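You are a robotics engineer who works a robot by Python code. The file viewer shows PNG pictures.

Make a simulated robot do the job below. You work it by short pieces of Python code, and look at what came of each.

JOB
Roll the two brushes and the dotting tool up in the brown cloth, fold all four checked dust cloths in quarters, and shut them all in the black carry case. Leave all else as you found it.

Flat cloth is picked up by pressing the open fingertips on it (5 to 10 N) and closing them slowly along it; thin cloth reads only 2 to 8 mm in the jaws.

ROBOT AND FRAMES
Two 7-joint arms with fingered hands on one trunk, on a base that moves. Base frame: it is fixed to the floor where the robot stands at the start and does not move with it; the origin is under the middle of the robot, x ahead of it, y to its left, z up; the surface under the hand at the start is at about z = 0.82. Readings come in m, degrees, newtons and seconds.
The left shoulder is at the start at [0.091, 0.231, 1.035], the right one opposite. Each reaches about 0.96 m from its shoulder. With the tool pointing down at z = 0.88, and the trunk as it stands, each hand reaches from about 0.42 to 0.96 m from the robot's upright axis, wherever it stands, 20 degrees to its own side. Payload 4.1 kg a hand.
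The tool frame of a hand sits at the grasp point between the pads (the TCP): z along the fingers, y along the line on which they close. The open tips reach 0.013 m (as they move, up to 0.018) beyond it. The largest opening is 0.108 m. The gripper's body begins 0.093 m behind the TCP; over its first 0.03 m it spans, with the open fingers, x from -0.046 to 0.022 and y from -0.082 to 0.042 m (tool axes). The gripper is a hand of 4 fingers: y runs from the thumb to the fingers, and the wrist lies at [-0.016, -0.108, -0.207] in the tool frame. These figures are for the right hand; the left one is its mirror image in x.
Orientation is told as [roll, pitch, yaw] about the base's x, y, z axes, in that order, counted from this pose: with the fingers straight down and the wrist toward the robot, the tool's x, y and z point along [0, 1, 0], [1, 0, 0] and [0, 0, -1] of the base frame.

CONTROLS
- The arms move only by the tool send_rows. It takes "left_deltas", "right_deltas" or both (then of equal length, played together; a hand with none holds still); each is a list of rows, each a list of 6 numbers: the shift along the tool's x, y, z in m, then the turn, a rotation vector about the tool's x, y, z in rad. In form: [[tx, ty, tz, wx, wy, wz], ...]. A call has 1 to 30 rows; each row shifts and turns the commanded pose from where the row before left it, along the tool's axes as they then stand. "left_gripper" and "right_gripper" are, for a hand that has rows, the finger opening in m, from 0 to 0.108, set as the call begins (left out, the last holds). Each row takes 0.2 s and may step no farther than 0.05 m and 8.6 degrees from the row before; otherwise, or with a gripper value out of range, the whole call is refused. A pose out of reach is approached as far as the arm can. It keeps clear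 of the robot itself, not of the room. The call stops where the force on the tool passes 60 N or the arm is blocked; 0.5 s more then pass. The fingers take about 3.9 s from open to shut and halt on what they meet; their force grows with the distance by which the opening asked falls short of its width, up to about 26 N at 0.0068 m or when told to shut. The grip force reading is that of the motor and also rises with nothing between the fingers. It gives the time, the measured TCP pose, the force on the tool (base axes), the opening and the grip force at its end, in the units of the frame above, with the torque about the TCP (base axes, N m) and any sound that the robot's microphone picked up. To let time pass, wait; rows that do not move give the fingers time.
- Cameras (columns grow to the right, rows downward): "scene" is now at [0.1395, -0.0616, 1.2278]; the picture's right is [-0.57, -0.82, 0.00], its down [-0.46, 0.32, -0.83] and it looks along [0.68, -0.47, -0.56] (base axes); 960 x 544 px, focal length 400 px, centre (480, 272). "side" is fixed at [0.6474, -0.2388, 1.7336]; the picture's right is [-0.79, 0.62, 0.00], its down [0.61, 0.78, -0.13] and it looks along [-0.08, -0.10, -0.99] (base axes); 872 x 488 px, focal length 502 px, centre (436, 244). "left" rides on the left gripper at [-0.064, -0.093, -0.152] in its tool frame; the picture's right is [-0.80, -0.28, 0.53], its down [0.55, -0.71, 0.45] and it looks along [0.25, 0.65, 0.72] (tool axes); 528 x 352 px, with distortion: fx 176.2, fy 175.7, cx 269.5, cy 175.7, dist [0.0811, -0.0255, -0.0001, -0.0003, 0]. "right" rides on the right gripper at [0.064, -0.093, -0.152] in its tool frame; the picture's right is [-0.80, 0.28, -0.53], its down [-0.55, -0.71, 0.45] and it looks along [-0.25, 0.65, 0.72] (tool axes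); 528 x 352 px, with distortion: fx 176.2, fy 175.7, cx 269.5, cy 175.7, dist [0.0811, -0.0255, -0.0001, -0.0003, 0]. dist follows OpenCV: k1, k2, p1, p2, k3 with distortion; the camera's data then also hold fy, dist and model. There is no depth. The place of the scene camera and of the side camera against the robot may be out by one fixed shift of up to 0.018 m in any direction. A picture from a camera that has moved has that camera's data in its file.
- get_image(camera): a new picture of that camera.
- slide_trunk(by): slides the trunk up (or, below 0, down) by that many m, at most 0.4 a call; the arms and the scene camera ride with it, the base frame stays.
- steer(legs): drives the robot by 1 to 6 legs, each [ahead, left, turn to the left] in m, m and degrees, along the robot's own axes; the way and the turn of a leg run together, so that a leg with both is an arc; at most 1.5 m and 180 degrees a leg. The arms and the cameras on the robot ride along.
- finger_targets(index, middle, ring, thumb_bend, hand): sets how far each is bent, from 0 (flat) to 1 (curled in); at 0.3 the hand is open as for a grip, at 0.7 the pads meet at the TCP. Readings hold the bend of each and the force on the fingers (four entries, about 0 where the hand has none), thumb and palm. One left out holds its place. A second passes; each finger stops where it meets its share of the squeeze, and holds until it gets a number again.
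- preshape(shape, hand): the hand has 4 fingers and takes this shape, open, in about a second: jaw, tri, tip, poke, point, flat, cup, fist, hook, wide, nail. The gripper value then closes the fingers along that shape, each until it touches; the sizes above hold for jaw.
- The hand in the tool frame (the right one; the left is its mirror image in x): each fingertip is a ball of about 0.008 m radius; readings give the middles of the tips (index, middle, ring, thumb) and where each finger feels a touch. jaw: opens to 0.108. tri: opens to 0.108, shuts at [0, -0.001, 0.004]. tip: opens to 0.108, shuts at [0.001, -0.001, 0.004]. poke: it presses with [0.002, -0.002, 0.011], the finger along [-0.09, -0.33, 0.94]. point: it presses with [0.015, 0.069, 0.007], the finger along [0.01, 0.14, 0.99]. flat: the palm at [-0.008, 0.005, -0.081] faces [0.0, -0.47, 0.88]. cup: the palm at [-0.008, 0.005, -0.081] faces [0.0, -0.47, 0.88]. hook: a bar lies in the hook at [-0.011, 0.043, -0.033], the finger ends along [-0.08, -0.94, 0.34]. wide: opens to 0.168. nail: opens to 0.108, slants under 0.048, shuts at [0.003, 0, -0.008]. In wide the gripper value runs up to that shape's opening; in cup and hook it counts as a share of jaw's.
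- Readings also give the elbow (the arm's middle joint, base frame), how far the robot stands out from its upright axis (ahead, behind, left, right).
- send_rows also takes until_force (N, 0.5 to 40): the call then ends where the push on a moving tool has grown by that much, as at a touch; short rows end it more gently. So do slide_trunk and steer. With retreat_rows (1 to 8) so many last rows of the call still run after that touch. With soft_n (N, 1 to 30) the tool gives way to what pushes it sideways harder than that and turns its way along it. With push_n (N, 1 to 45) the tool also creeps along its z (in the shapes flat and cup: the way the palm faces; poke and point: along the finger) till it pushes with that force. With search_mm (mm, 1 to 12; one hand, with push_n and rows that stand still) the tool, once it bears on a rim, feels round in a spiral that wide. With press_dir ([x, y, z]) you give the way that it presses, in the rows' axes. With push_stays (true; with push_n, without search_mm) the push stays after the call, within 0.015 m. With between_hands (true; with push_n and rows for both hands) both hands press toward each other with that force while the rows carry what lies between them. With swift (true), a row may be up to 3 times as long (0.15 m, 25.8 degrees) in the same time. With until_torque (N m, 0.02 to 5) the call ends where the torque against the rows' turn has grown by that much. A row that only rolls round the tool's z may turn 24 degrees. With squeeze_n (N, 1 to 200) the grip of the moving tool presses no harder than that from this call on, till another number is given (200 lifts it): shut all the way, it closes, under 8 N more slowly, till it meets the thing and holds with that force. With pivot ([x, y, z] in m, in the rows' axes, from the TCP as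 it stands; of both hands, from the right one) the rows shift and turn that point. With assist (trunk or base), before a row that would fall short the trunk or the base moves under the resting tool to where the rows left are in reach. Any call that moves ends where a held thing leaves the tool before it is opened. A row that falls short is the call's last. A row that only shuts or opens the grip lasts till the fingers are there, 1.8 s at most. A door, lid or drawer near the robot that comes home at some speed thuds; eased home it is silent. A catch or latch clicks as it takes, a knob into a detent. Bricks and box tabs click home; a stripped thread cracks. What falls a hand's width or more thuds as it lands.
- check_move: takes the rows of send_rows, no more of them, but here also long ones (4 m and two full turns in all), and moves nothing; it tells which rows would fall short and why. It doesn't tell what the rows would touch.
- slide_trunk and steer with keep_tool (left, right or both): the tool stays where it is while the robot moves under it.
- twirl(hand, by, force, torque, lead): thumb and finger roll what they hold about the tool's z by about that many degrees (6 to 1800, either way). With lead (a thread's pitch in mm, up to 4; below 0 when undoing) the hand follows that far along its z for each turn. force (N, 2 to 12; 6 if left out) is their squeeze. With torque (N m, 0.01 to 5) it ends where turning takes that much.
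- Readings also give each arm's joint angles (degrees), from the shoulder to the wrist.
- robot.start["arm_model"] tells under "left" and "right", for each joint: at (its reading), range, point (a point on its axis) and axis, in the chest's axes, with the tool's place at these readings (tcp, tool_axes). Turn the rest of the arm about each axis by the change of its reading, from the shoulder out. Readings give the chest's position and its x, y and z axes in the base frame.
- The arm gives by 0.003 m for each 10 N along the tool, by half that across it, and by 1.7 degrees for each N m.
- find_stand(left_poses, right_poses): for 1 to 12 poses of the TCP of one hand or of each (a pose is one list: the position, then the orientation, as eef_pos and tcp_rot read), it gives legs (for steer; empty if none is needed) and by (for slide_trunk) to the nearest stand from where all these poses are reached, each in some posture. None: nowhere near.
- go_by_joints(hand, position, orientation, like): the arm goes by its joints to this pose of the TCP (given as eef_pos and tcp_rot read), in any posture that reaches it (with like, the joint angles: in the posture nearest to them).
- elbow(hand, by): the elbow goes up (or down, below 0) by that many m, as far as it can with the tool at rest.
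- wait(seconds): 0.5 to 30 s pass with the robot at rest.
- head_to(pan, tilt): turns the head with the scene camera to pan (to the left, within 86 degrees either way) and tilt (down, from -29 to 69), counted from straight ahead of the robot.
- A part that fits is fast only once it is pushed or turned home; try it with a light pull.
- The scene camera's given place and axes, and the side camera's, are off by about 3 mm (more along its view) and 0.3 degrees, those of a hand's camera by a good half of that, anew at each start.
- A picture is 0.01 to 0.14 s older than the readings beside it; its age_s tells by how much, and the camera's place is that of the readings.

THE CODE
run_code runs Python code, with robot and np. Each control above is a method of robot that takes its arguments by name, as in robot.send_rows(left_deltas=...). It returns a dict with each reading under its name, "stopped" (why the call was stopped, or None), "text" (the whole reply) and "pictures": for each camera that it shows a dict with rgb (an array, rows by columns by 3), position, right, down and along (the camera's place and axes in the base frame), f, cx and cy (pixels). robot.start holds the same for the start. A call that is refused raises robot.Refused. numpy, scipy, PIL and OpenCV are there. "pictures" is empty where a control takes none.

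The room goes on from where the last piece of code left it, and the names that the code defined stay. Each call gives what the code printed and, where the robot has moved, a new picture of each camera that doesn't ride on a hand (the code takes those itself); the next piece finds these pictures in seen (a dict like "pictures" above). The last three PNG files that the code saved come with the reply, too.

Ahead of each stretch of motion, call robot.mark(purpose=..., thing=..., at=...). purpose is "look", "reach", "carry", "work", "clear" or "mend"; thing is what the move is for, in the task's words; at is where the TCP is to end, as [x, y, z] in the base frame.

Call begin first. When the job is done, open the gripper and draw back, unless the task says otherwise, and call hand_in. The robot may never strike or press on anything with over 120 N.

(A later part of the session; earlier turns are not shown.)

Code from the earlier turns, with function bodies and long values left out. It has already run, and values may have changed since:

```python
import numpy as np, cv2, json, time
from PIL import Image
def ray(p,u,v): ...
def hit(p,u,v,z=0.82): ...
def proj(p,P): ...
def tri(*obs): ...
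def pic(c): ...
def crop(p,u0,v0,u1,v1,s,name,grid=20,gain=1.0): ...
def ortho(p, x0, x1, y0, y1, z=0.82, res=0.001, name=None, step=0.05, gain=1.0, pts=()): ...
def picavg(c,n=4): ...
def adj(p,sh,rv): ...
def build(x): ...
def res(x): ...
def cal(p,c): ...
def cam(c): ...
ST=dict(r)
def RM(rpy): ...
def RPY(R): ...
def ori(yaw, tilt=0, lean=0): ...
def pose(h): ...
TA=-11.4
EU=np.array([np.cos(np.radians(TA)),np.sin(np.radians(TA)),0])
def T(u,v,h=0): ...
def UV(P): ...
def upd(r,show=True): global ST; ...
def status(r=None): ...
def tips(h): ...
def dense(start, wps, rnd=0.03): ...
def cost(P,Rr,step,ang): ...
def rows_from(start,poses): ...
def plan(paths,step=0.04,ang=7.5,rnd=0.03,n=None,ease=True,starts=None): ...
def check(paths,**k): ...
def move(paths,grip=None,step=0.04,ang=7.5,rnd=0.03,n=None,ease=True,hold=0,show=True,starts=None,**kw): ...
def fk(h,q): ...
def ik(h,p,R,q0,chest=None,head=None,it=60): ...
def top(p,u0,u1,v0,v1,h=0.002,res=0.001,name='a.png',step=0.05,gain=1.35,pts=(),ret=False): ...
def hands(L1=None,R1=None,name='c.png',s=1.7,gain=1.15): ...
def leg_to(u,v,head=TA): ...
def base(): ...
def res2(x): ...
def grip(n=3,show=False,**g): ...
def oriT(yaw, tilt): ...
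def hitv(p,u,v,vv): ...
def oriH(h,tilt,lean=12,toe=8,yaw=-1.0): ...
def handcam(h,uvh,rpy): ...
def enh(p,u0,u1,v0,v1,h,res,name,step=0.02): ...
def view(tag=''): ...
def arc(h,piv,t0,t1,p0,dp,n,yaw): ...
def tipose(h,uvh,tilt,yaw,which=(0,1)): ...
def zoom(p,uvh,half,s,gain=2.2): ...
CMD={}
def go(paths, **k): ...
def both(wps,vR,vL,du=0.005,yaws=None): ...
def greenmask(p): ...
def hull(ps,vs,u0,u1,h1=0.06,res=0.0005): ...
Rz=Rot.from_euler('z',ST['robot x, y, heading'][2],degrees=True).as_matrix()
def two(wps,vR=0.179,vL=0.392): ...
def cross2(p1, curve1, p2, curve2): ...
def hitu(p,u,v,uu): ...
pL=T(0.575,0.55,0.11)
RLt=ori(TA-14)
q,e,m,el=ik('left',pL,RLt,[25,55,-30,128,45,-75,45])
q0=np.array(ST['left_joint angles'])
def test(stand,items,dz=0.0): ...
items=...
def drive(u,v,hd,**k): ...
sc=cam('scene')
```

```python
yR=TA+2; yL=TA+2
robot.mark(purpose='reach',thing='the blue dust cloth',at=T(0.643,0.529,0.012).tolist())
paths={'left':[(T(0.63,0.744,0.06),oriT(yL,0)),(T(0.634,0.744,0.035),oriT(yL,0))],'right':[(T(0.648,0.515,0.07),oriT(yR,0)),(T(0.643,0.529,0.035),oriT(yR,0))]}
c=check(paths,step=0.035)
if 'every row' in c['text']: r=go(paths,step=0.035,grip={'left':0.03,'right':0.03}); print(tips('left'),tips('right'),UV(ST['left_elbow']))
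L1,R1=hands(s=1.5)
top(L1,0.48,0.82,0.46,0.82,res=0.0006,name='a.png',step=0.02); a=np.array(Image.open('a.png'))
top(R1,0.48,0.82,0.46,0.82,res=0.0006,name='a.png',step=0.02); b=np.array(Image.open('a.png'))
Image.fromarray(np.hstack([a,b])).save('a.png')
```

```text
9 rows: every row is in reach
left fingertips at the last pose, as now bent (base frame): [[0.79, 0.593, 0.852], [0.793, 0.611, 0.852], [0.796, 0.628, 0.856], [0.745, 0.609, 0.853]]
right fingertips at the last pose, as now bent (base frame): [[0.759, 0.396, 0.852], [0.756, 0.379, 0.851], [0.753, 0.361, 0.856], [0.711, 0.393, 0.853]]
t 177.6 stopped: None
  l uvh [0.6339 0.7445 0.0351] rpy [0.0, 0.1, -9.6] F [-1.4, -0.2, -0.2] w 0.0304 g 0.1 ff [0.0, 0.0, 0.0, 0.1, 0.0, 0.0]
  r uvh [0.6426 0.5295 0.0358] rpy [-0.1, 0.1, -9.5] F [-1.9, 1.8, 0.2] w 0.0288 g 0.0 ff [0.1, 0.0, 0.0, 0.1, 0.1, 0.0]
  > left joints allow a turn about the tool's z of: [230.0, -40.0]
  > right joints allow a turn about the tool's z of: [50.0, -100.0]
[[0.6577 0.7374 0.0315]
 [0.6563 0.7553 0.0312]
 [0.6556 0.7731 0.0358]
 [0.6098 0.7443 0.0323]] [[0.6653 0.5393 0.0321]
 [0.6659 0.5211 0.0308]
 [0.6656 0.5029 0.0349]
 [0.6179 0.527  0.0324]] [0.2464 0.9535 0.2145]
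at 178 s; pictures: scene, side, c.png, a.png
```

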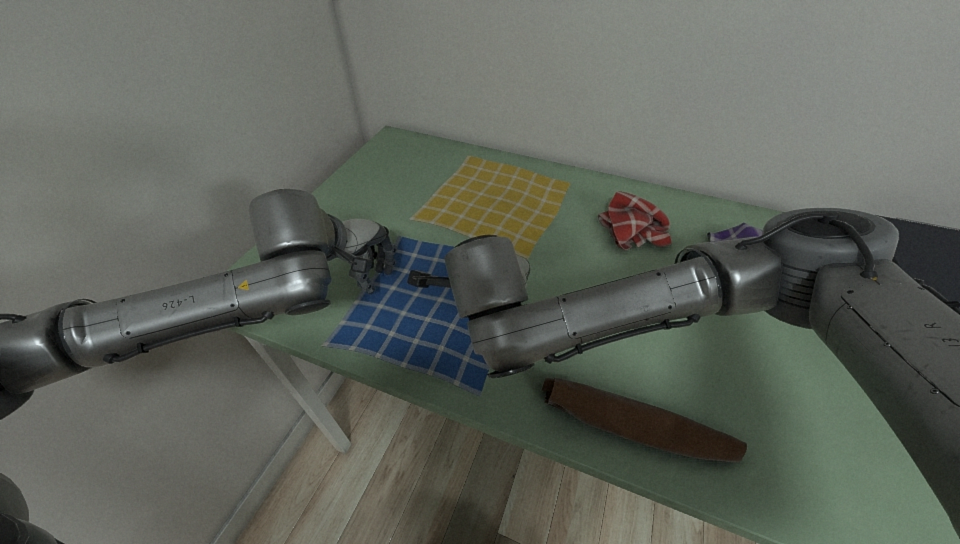

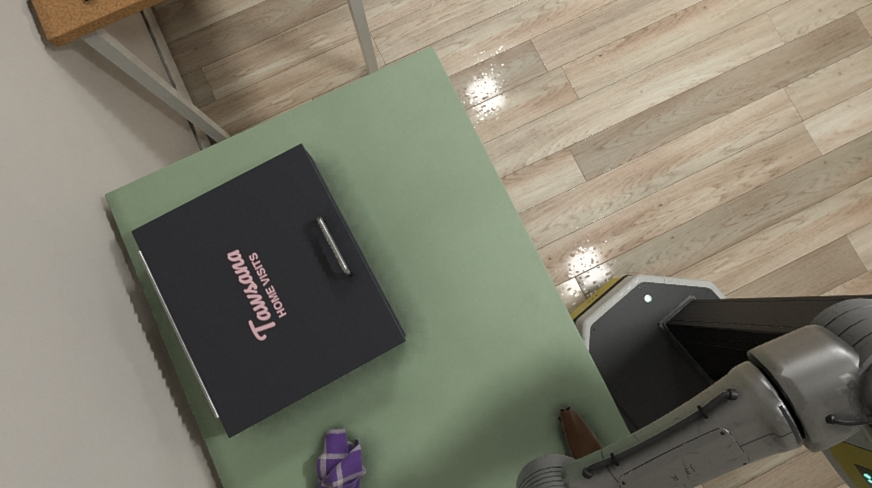

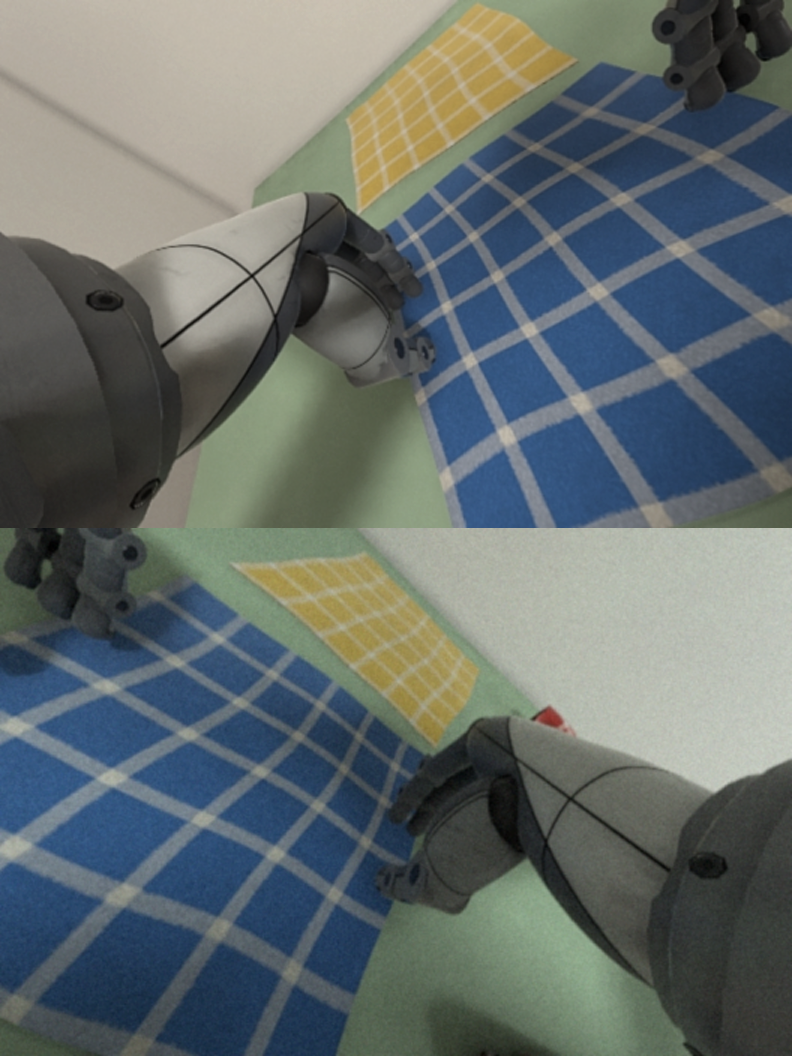

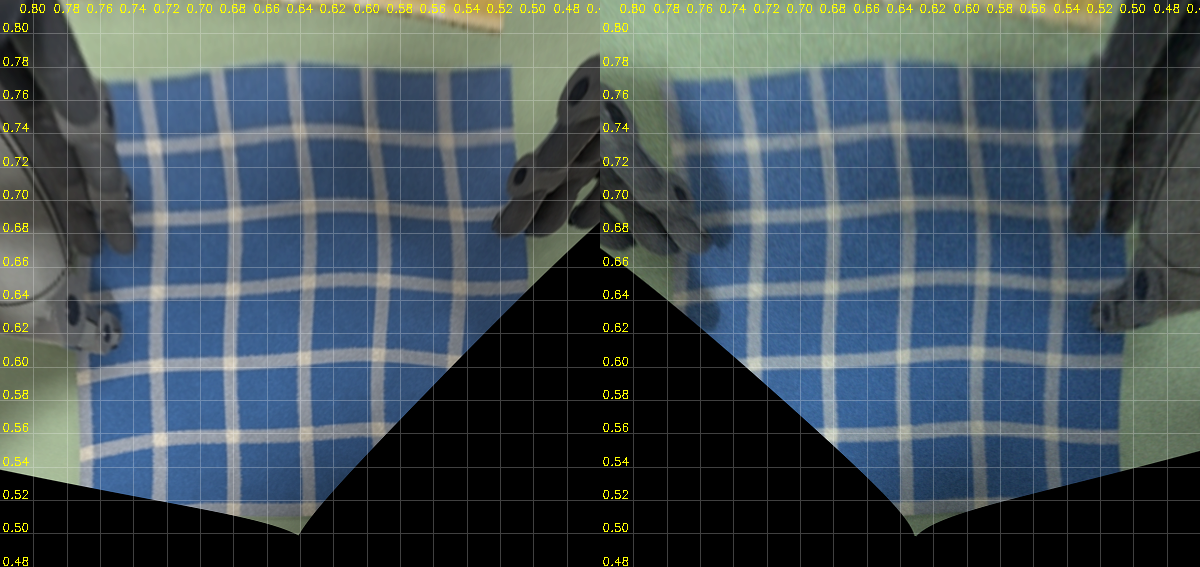

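```python
def pinch(tg,depth=0.0085,n=6,sq=15,shift=None):
    go({h:[(T(u,v,0.017),R)] for h,(u,v,R) in tg.items()},step=0.012,show=False)
    go({h:[(T(u,v,depth),R)] for h,(u,v,R) in tg.items()},step=0.004,ease=False)
    r=go({h:[(T(u,v,depth)+(shift[h] if shift else 0),R)] for h,(u,v,R) in tg.items()},n=n,ease=False,grip={h:0 for h in tg},squeeze_n=sq)
    for h in tg: t=np.array(ST[h+'_fingertips']); print('  gap',h,(t[:2,1].mean()-t[3,1]).round(4))
    return r
pinch({'left':(0.638,0.744,oriT(yL,0)),'right':(0.644,0.529,oriT(yR,0))})
hands(name='a.png',s=1.5)
robot.mark(purpose='work',thing='the blue dust cloth',at=T(0.77,0.529,0.02).tolist())
r=go({'left':[(T(0.638,0.746,0.05),oriT(yL,0)),(T(0.632,0.746,0.155),oriT(yL,8))],'right':[(T(0.644,0.527,0.05),oriT(yR,0)),(T(0.638,0.527,0.155),oriT(yR,8))]},step=0.018); print(UV(ST['left_elbow']))
L1,R1=hands(s=1.5)
```

```text
t 179.6 stopped: None
  l uvh [0.6388 0.7442 0.0128] rpy [0.0, -0.3, -9.6] F [-1.3, -0.9, 6.8] w 0.0307 g 0.0 ff [0.0, 0.1, 0.0, 0.1, 1.9, 0.1]
  r uvh [0.6437 0.5298 0.0131] rpy [0.0, 0.0, -9.5] F [-1.5, 1.3, 8.9] w 0.0298 g 0.0 ff [0.1, 0.0, 0.1, 0.0, 0.1, 0.0]
  > left joints allow a turn about the tool's z of: [230.0, -40.0]
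  > right joints allow a turn about the tool's z of: [50.0, -230.0]
t 182.9 stopped: None
  l uvh [0.6395 0.7437 0.0138] rpy [0.1, -0.3, -9.7] F [-1.0, -2.2, 5.9] w 0.0 g 14.8 ff [0.0, 0.0, 0.0, 0.1, 0.1, 0.0]
  r uvh [0.6438 0.5302 0.0133] rpy [0.0, 0.0, -9.4] F [-1.0, 2.0, 6.6] w 0.0 g 15.1 ff [0.0, 0.0, 0.1, 0.0, 0.0, 0.0]
  > left joints allow a turn about the tool's z of: [230.0, -40.0]
  > right joints allow a turn about the tool's z of: [50.0, -230.0]
  gap left 0.0071
  gap right 0.0127
t 186.1 stopped: None
  l uvh [0.6318 0.7466 0.1559] rpy [0.0, 7.8, -9.5] F [-2.4, 0.2, -0.6] w 0.0 g 3.1 ff [0.0, 0.0, 0.0, 0.0, 0.1, 0.1]
  r uvh [0.6377 0.5267 0.1556] rpy [0.1, 7.7, -9.6] F [-1.7, 1.4, -1.5] w 0.0 g 15.1 ff [0.0, 0.0, 0.0, 0.0, 0.0, 0.0]
  > left joints allow a turn about the tool's z of: [220.0, -50.0]
  > right joints allow a turn about the tool's z of: [60.0, -270.0]
[0.2901 0.9695 0.2985]
at 187 s; pictures: scene, side, a.png, c.png
```

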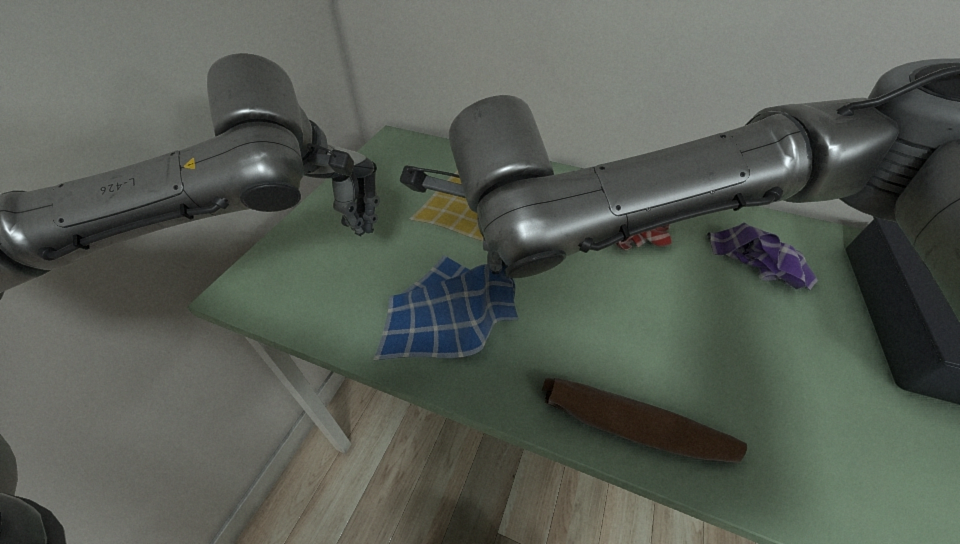

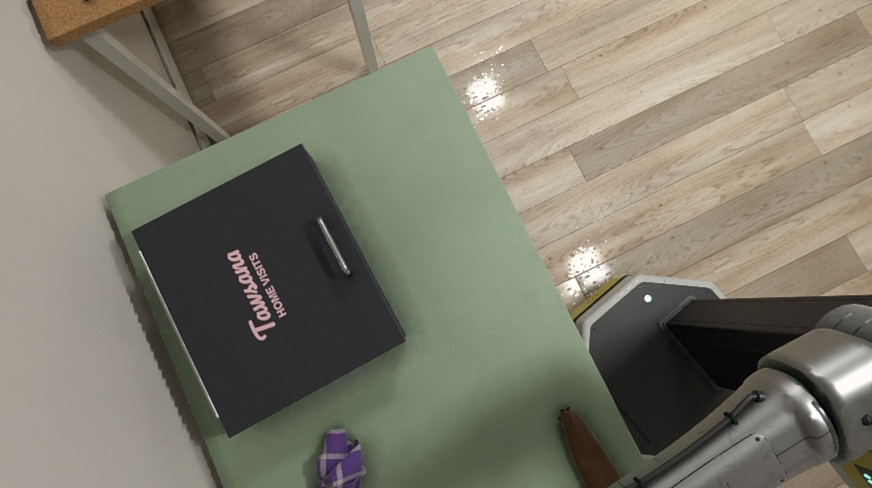

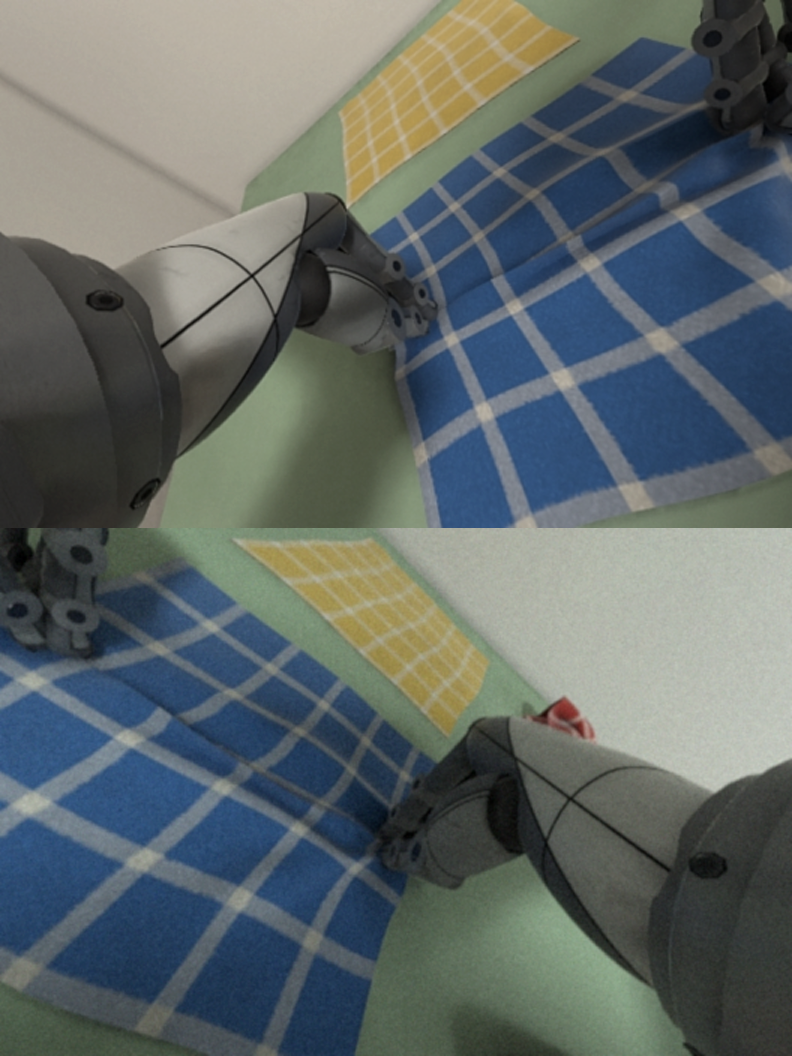

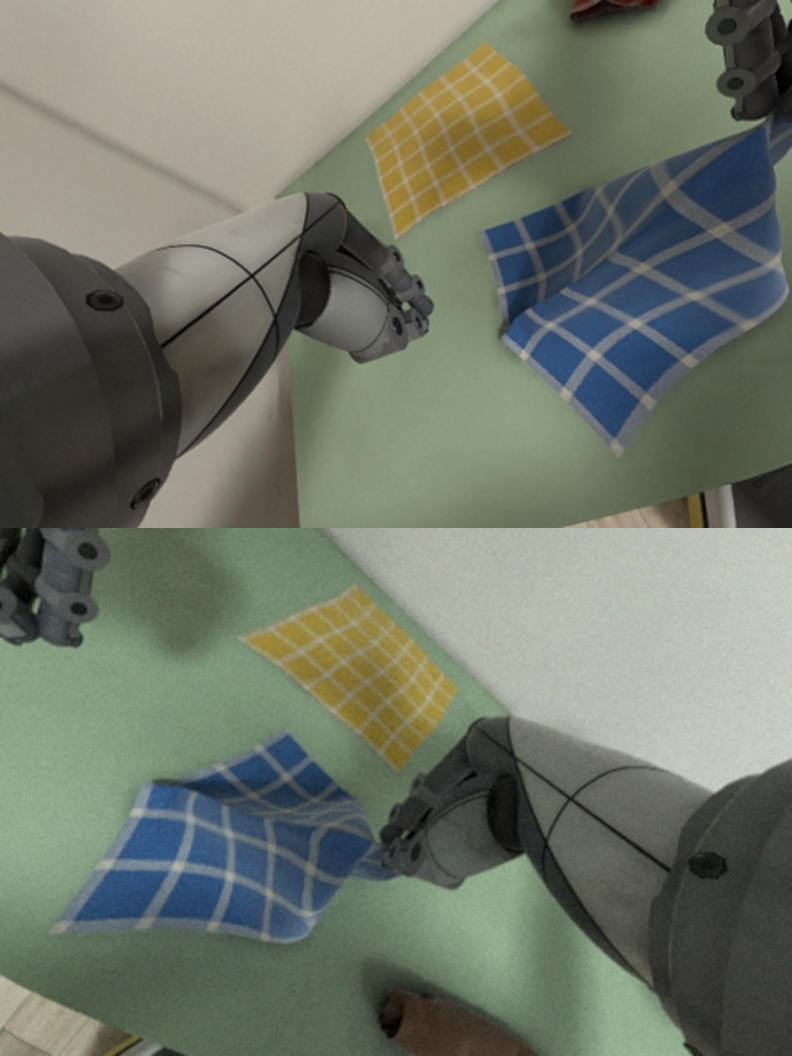

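```python
sc=cam('scene')
top(L1,0.48,0.82,0.46,0.82,res=0.0006,name='a.png',step=0.02,h=0.004); a=np.array(Image.open('a.png'))
top(R1,0.48,0.82,0.46,0.82,res=0.0006,name='a.png',step=0.02,h=0.004); b=np.array(Image.open('a.png'))
top(sc,0.48,0.82,0.46,0.82,res=0.0006,name='b.png',step=0.02,h=0.004)
Image.fromarray(np.hstack([a,b])).save('a.png')
```

```text
at 187 s; pictures: b.png, a.png
```

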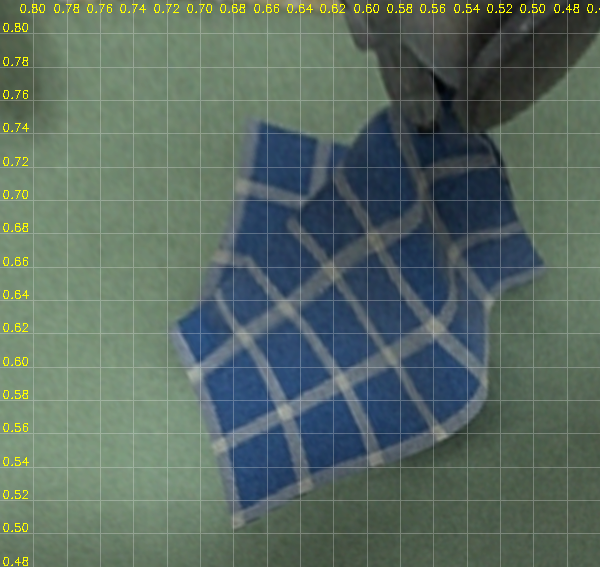

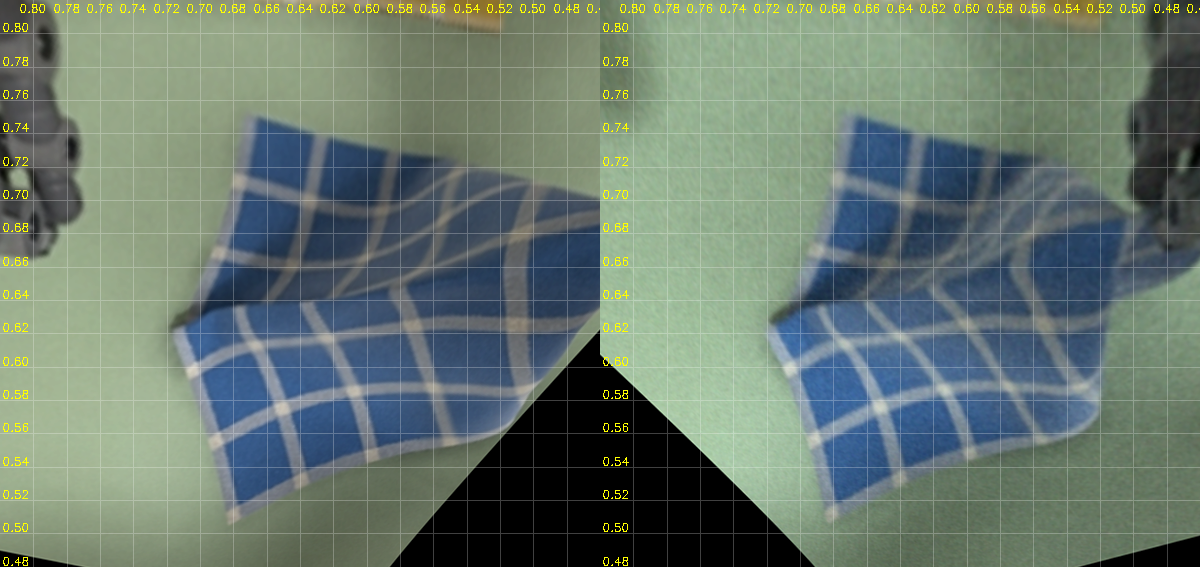

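```python
status()
import inspect
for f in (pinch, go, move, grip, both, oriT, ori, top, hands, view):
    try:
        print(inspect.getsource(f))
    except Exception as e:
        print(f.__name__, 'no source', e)
S=cam('scene')
from PIL import Image
Image.fromarray(S['rgb']).save('a.png')
top(S,0.42,1.15,0.0,1.0,0.0,0.001,'b.png',0.05)
L1,R1=hands('c.png')
```

```text
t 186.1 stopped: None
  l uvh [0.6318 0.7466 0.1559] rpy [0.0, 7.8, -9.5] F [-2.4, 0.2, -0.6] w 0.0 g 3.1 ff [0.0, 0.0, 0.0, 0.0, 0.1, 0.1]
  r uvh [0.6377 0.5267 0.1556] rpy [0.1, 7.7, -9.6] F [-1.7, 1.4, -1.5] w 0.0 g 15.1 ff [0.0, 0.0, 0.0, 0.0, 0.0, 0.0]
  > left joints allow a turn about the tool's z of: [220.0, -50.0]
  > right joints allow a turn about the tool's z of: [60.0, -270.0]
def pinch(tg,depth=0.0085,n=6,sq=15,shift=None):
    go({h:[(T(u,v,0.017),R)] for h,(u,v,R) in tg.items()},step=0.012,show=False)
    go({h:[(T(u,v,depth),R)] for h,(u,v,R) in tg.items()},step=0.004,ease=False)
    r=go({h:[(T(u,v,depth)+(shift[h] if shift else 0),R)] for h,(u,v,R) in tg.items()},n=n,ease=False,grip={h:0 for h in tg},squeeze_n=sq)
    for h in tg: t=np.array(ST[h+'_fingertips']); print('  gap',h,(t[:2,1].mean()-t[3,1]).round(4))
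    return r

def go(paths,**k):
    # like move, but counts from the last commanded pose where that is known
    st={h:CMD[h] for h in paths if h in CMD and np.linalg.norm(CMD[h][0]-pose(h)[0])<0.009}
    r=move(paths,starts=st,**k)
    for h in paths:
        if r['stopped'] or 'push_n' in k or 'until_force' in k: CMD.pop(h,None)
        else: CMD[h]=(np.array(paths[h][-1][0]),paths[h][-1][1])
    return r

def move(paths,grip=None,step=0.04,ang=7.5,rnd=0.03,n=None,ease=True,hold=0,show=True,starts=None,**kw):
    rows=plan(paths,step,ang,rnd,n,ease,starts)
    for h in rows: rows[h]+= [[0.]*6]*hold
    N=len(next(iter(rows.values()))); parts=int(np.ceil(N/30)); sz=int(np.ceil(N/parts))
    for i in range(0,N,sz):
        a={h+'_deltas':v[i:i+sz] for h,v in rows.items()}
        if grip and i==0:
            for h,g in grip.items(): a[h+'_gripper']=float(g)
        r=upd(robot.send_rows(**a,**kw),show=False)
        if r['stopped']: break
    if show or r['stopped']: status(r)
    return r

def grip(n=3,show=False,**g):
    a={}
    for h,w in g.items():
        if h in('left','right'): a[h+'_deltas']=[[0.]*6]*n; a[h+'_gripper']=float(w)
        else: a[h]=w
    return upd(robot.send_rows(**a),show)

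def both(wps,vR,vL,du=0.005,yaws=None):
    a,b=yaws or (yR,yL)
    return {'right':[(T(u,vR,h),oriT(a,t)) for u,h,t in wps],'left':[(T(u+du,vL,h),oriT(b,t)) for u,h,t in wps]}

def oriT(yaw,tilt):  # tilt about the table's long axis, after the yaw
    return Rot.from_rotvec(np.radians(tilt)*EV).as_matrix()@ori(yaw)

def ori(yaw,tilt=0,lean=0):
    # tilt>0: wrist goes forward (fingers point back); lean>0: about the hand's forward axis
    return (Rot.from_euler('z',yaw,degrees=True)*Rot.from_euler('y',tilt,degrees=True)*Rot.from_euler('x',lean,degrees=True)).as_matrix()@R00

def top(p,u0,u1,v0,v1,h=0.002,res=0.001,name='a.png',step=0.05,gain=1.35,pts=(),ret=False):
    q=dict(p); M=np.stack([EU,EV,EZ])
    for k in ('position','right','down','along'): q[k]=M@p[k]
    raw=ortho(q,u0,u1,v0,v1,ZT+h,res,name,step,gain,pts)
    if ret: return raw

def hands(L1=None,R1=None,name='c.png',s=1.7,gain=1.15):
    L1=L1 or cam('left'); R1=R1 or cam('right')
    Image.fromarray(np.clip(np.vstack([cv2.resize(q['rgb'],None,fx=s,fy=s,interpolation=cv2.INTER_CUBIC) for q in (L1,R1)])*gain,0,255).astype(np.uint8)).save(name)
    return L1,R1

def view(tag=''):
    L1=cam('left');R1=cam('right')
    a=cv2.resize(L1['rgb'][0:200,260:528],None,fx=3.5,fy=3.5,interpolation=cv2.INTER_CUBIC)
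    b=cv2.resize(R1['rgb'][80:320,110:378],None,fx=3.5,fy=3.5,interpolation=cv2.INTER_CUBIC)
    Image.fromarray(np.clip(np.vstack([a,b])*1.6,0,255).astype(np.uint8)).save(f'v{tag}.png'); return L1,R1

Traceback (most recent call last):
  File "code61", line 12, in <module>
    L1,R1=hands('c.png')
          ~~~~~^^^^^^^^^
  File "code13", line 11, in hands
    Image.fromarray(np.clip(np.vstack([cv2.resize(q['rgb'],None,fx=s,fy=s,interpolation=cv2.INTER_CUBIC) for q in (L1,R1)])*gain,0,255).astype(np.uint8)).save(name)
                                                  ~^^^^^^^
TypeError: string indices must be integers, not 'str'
at 187 s; pictures: a.png, b.png
```

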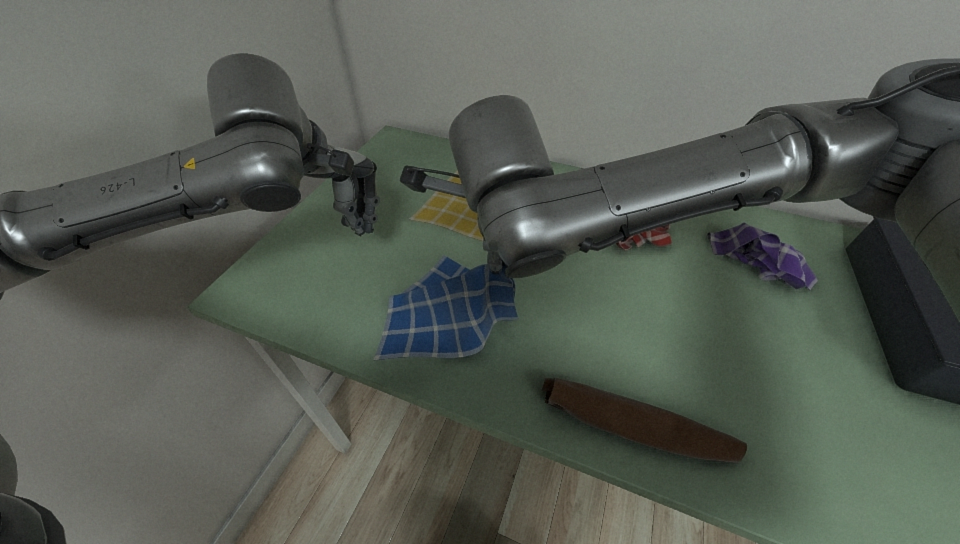

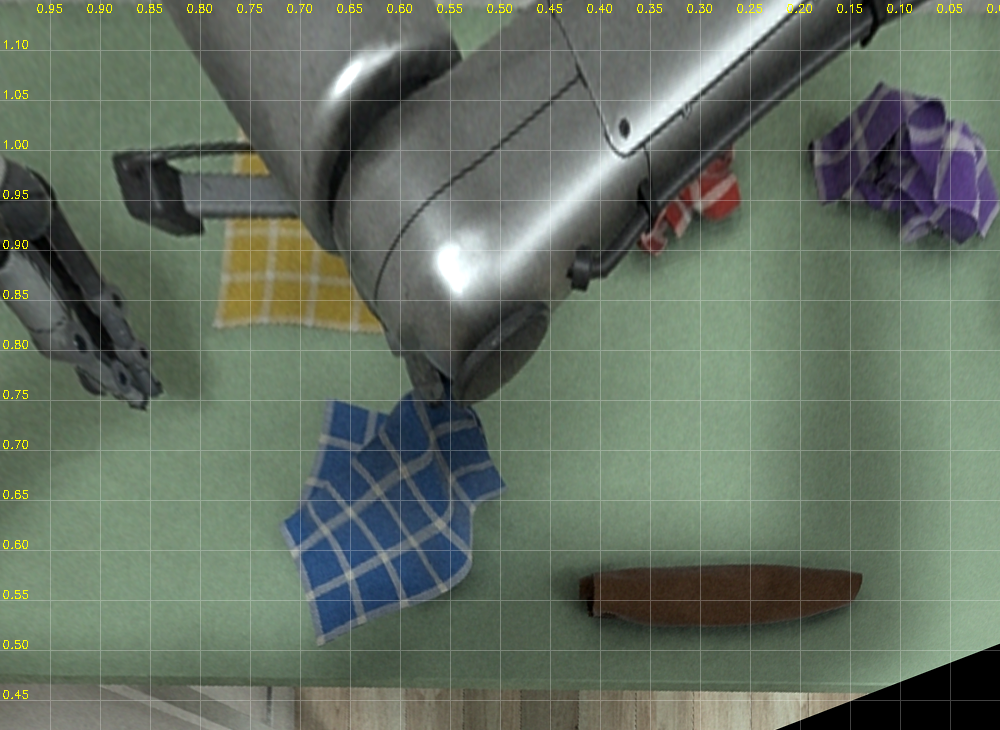

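```python
L1,R1=hands()
top(R1,0.45,0.85,0.45,0.85,0.003,0.0005,'a.png',0.05)
top(L1,0.45,0.85,0.45,0.85,0.003,0.0005,'b.png',0.05)
```

```text
at 187 s; pictures: c.png, a.png, b.png
```

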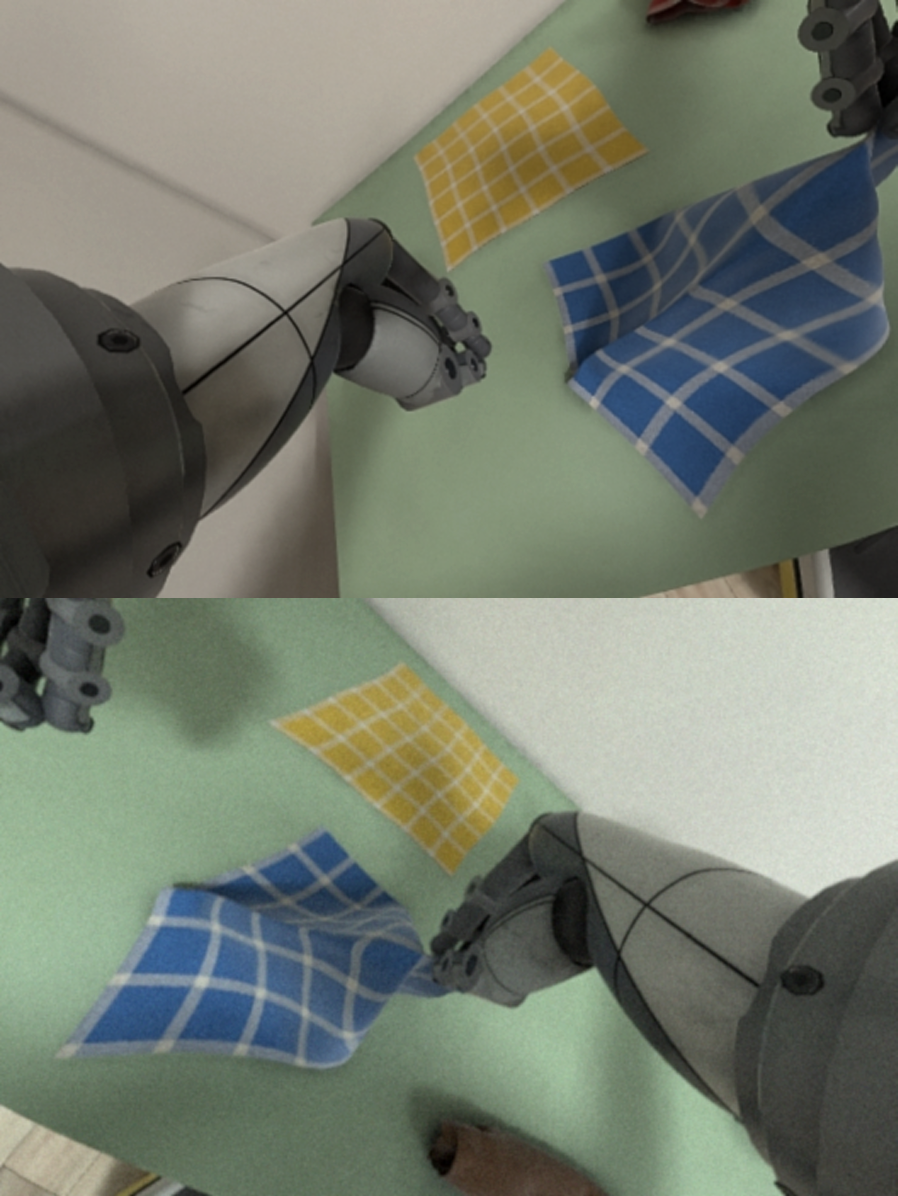

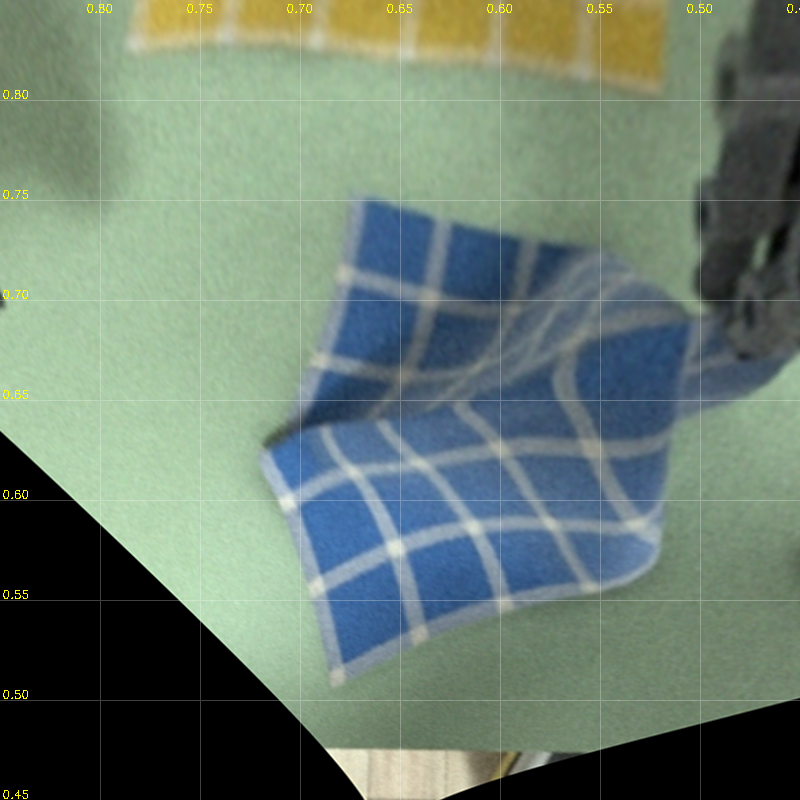

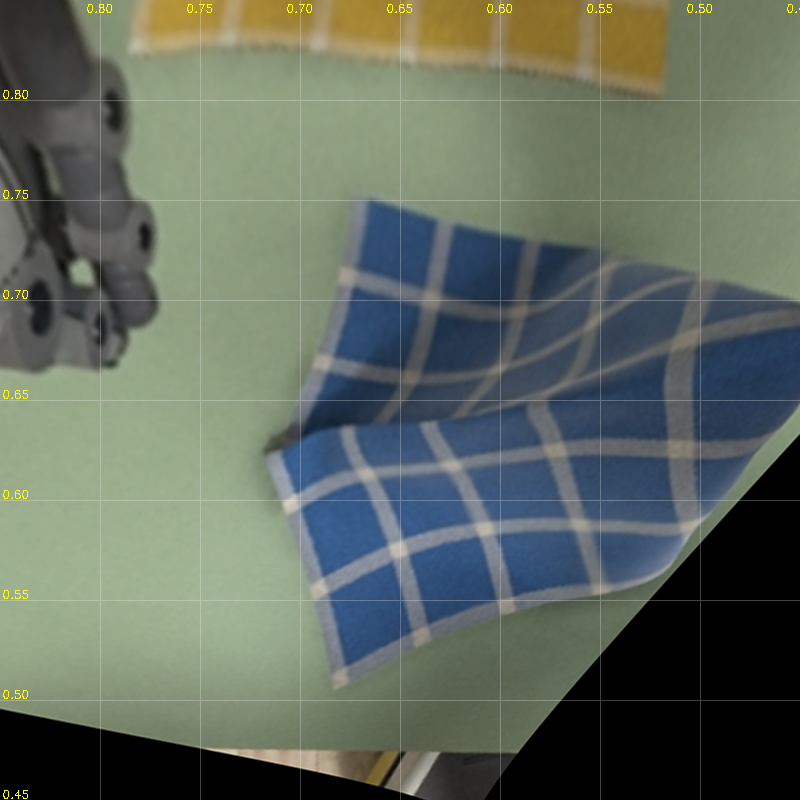

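```python
crop(L1,310,130,470,310,5,'a.png',20,1.3)
crop(R1,20,125,200,285,5,'b.png',20,1.2)
crop(S,360,245,530,370,5,'c.png',20,1.3)
```

```text
at 187 s; pictures: a.png, b.png, c.png
```

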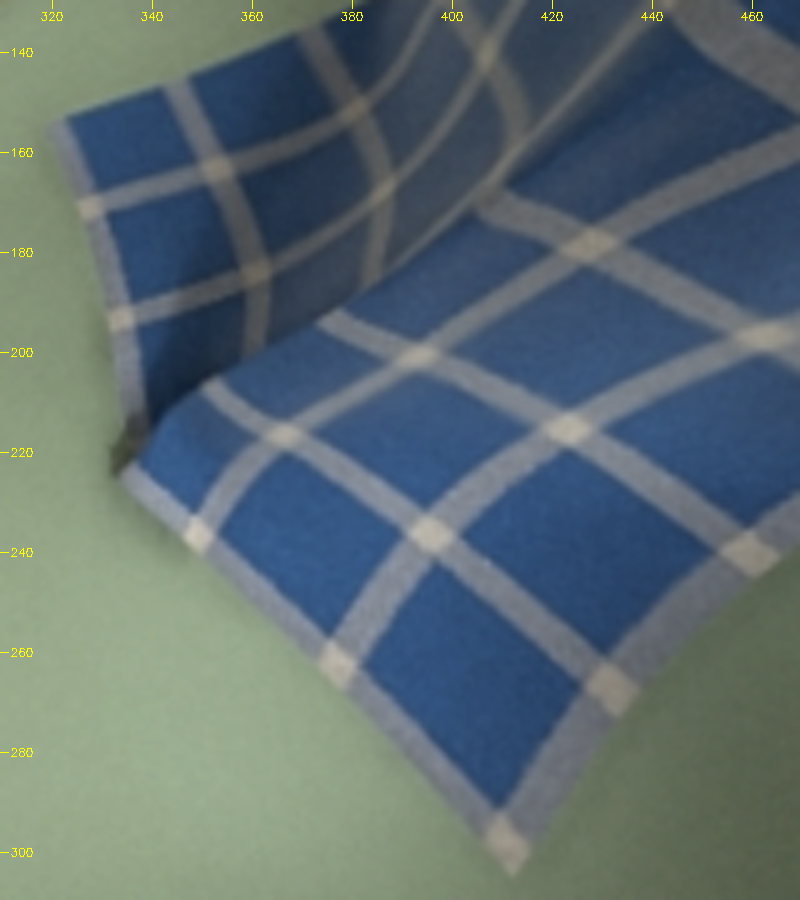

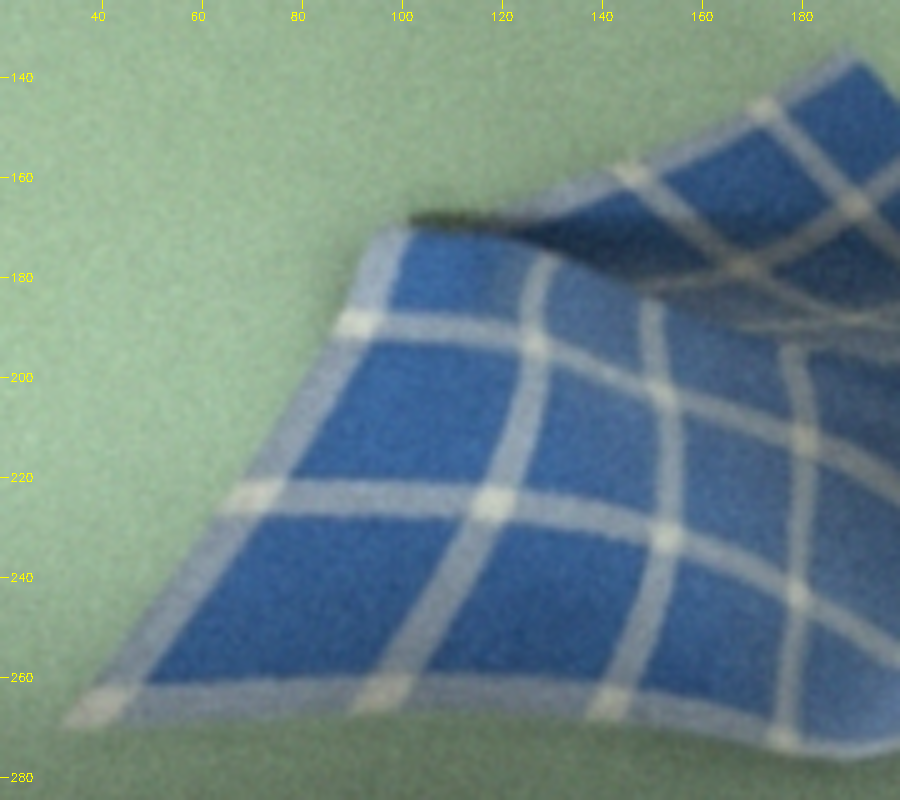

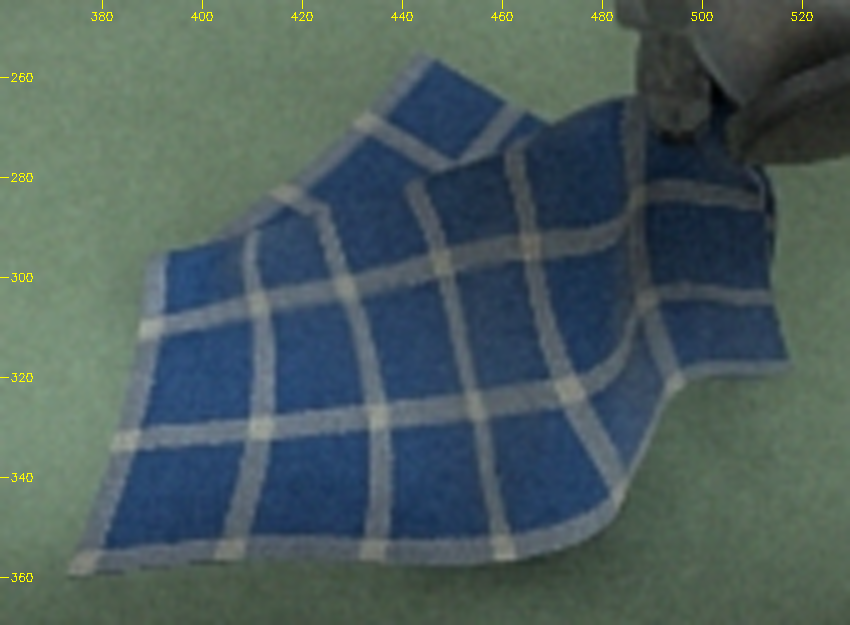

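```python
def P5(x,y,u0,v0,s=5): return (u0+x/s-0.5,v0+y/s-0.5)
Lp=lambda x,y:(L1,*P5(x,y,310,130)); Rp=lambda x,y:(R1,*P5(x,y,20,125)); Sp=lambda x,y:(S,*P5(x,y,360,245))
pts={'r0c0':(Lp(508,845),Rp(98,708),Sp(85,562)),
'r1c0':(Lp(338,663),Rp(255,497),Sp(125,440)),
'r2c0':(Lp(197,536),Rp(358,322),Sp(150,328)),
'crest c0':(Lp(128,474),Rp(392,228),Sp(156,256)),
'r2c1':(Lp(285,434),Rp(535,343),Sp(258,303)),
'crest c1':(Lp(211,383),Rp(547,257),Sp(252,232)),
'r2c2':(Lp(420,357),Rp(663,393),Sp(347,286)),
'crest c2':(Lp(326,317),Rp(653,303),Sp(322,205)),
'r2c3':(Lp(592,243),Rp(804,437),Sp(441,262)),
'r1c1':(Lp(431,535),Rp(494,503),Sp(261,427)),
'r4c0':(Lp(121,319),Rp(631,174),Sp(287,193)),
'r5c0':(Lp(90,208),Rp(763,107),Sp(368,122)),
'r6c0':(Lp(58,128),Rp(847,52),Sp(420,60)),
'r4c1':(Lp(256,273),Rp(745,267)),
'r5c1':(Lp(217,168),Rp(856,207)),
}
for k,p in pts.items():
    X,e=tri(*p); print(k,UV(X).round(4),np.round(e,1))
```

```text
r0c0 [ 0.5106  0.6807 -0.0001] [0. 0. 0.]
r1c0 [ 0.5558  0.6915 -0.001 ] [0. 0. 0.]
r2c0 [ 0.5986  0.7063 -0.    ] [0. 0. 0.]
crest c0 [0.6208 0.7142 0.0109] [0. 0. 0.]
r2c1 [0.6113 0.6684 0.0172] [0. 0. 0.]
crest c1 [0.6291 0.6778 0.0313] [0. 0. 0.]
r2c2 [0.6105 0.632  0.0447] [0. 0. 0.]
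crest c2 [0.6244 0.6454 0.0641] [0. 0. 0.]
r2c3 [0.6117 0.5969 0.0731] [0. 0. 0.]
r1c1 [0.5757 0.6516 0.0003] [0. 0. 0.]
r4c0 [0.67   0.6898 0.0002] [0. 0. 0.]
r5c0 [ 0.714   0.6779 -0.0012] [0. 0. 0.]
r6c0 [0.7496 0.6715 0.0014] [0. 0. 0.]
r4c1 [0.659  0.646  0.0124] [0. 0.]
r5c1 [0.6996 0.6345 0.0053] [0. 0.]
at 187 s; pictures: none, as the robot has not moved
```

```python
RL=oriT(TA-12,8)
pth={'left':[(T(0.632,0.70,0.10),RL),(T(0.632,0.674,0.05),RL)]}
c=check({'left':pth['left']+[(T(0.632,0.674,0.01),RL)]})
if 'every row' in c['text']:
    robot.mark(purpose='mend',thing='blue checked dust cloth',at=T(0.632,0.674,0.0085).tolist())
    go(pth,grip={'left':0.038},step=0.025)
    print(tips('left').round(4))
    L1,R1=hands()
    S=cam('scene'); crop(S,340,215,560,380,4,'a.png',20,1.3)
```

```text
6 rows: every row is in reach
left fingertips at the last pose, as now bent (base frame): [[0.753, 0.526, 0.824], [0.758, 0.545, 0.825], [0.767, 0.561, 0.828], [0.747, 0.537, 0.829]]
t 189.3 stopped: None
  l uvh [0.6321 0.6753 0.0506] rpy [-1.6, 7.9, -23.6] F [-1.4, -2.0, -1.3] w 0.0387 g 0.1 ff [0.0, 0.0, 0.0, 0.0, 0.0, 0.0]
  r uvh [0.6379 0.5269 0.1557] rpy [0.1, 7.7, -9.6] F [-1.4, 0.8, -1.1] w 0.0 g 15.4 ff [0.1, 0.1, 0.0, 0.0, 0.1, 0.0]
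  > left joints allow a turn about the tool's z of: [190.0, -70.0]
[[0.6569 0.6616 0.0429]
 [0.6594 0.679  0.0424]
 [0.6637 0.6965 0.046 ]
 [0.6054 0.6827 0.0506]]
at 189 s; pictures: scene, side, c.png, a.png
```

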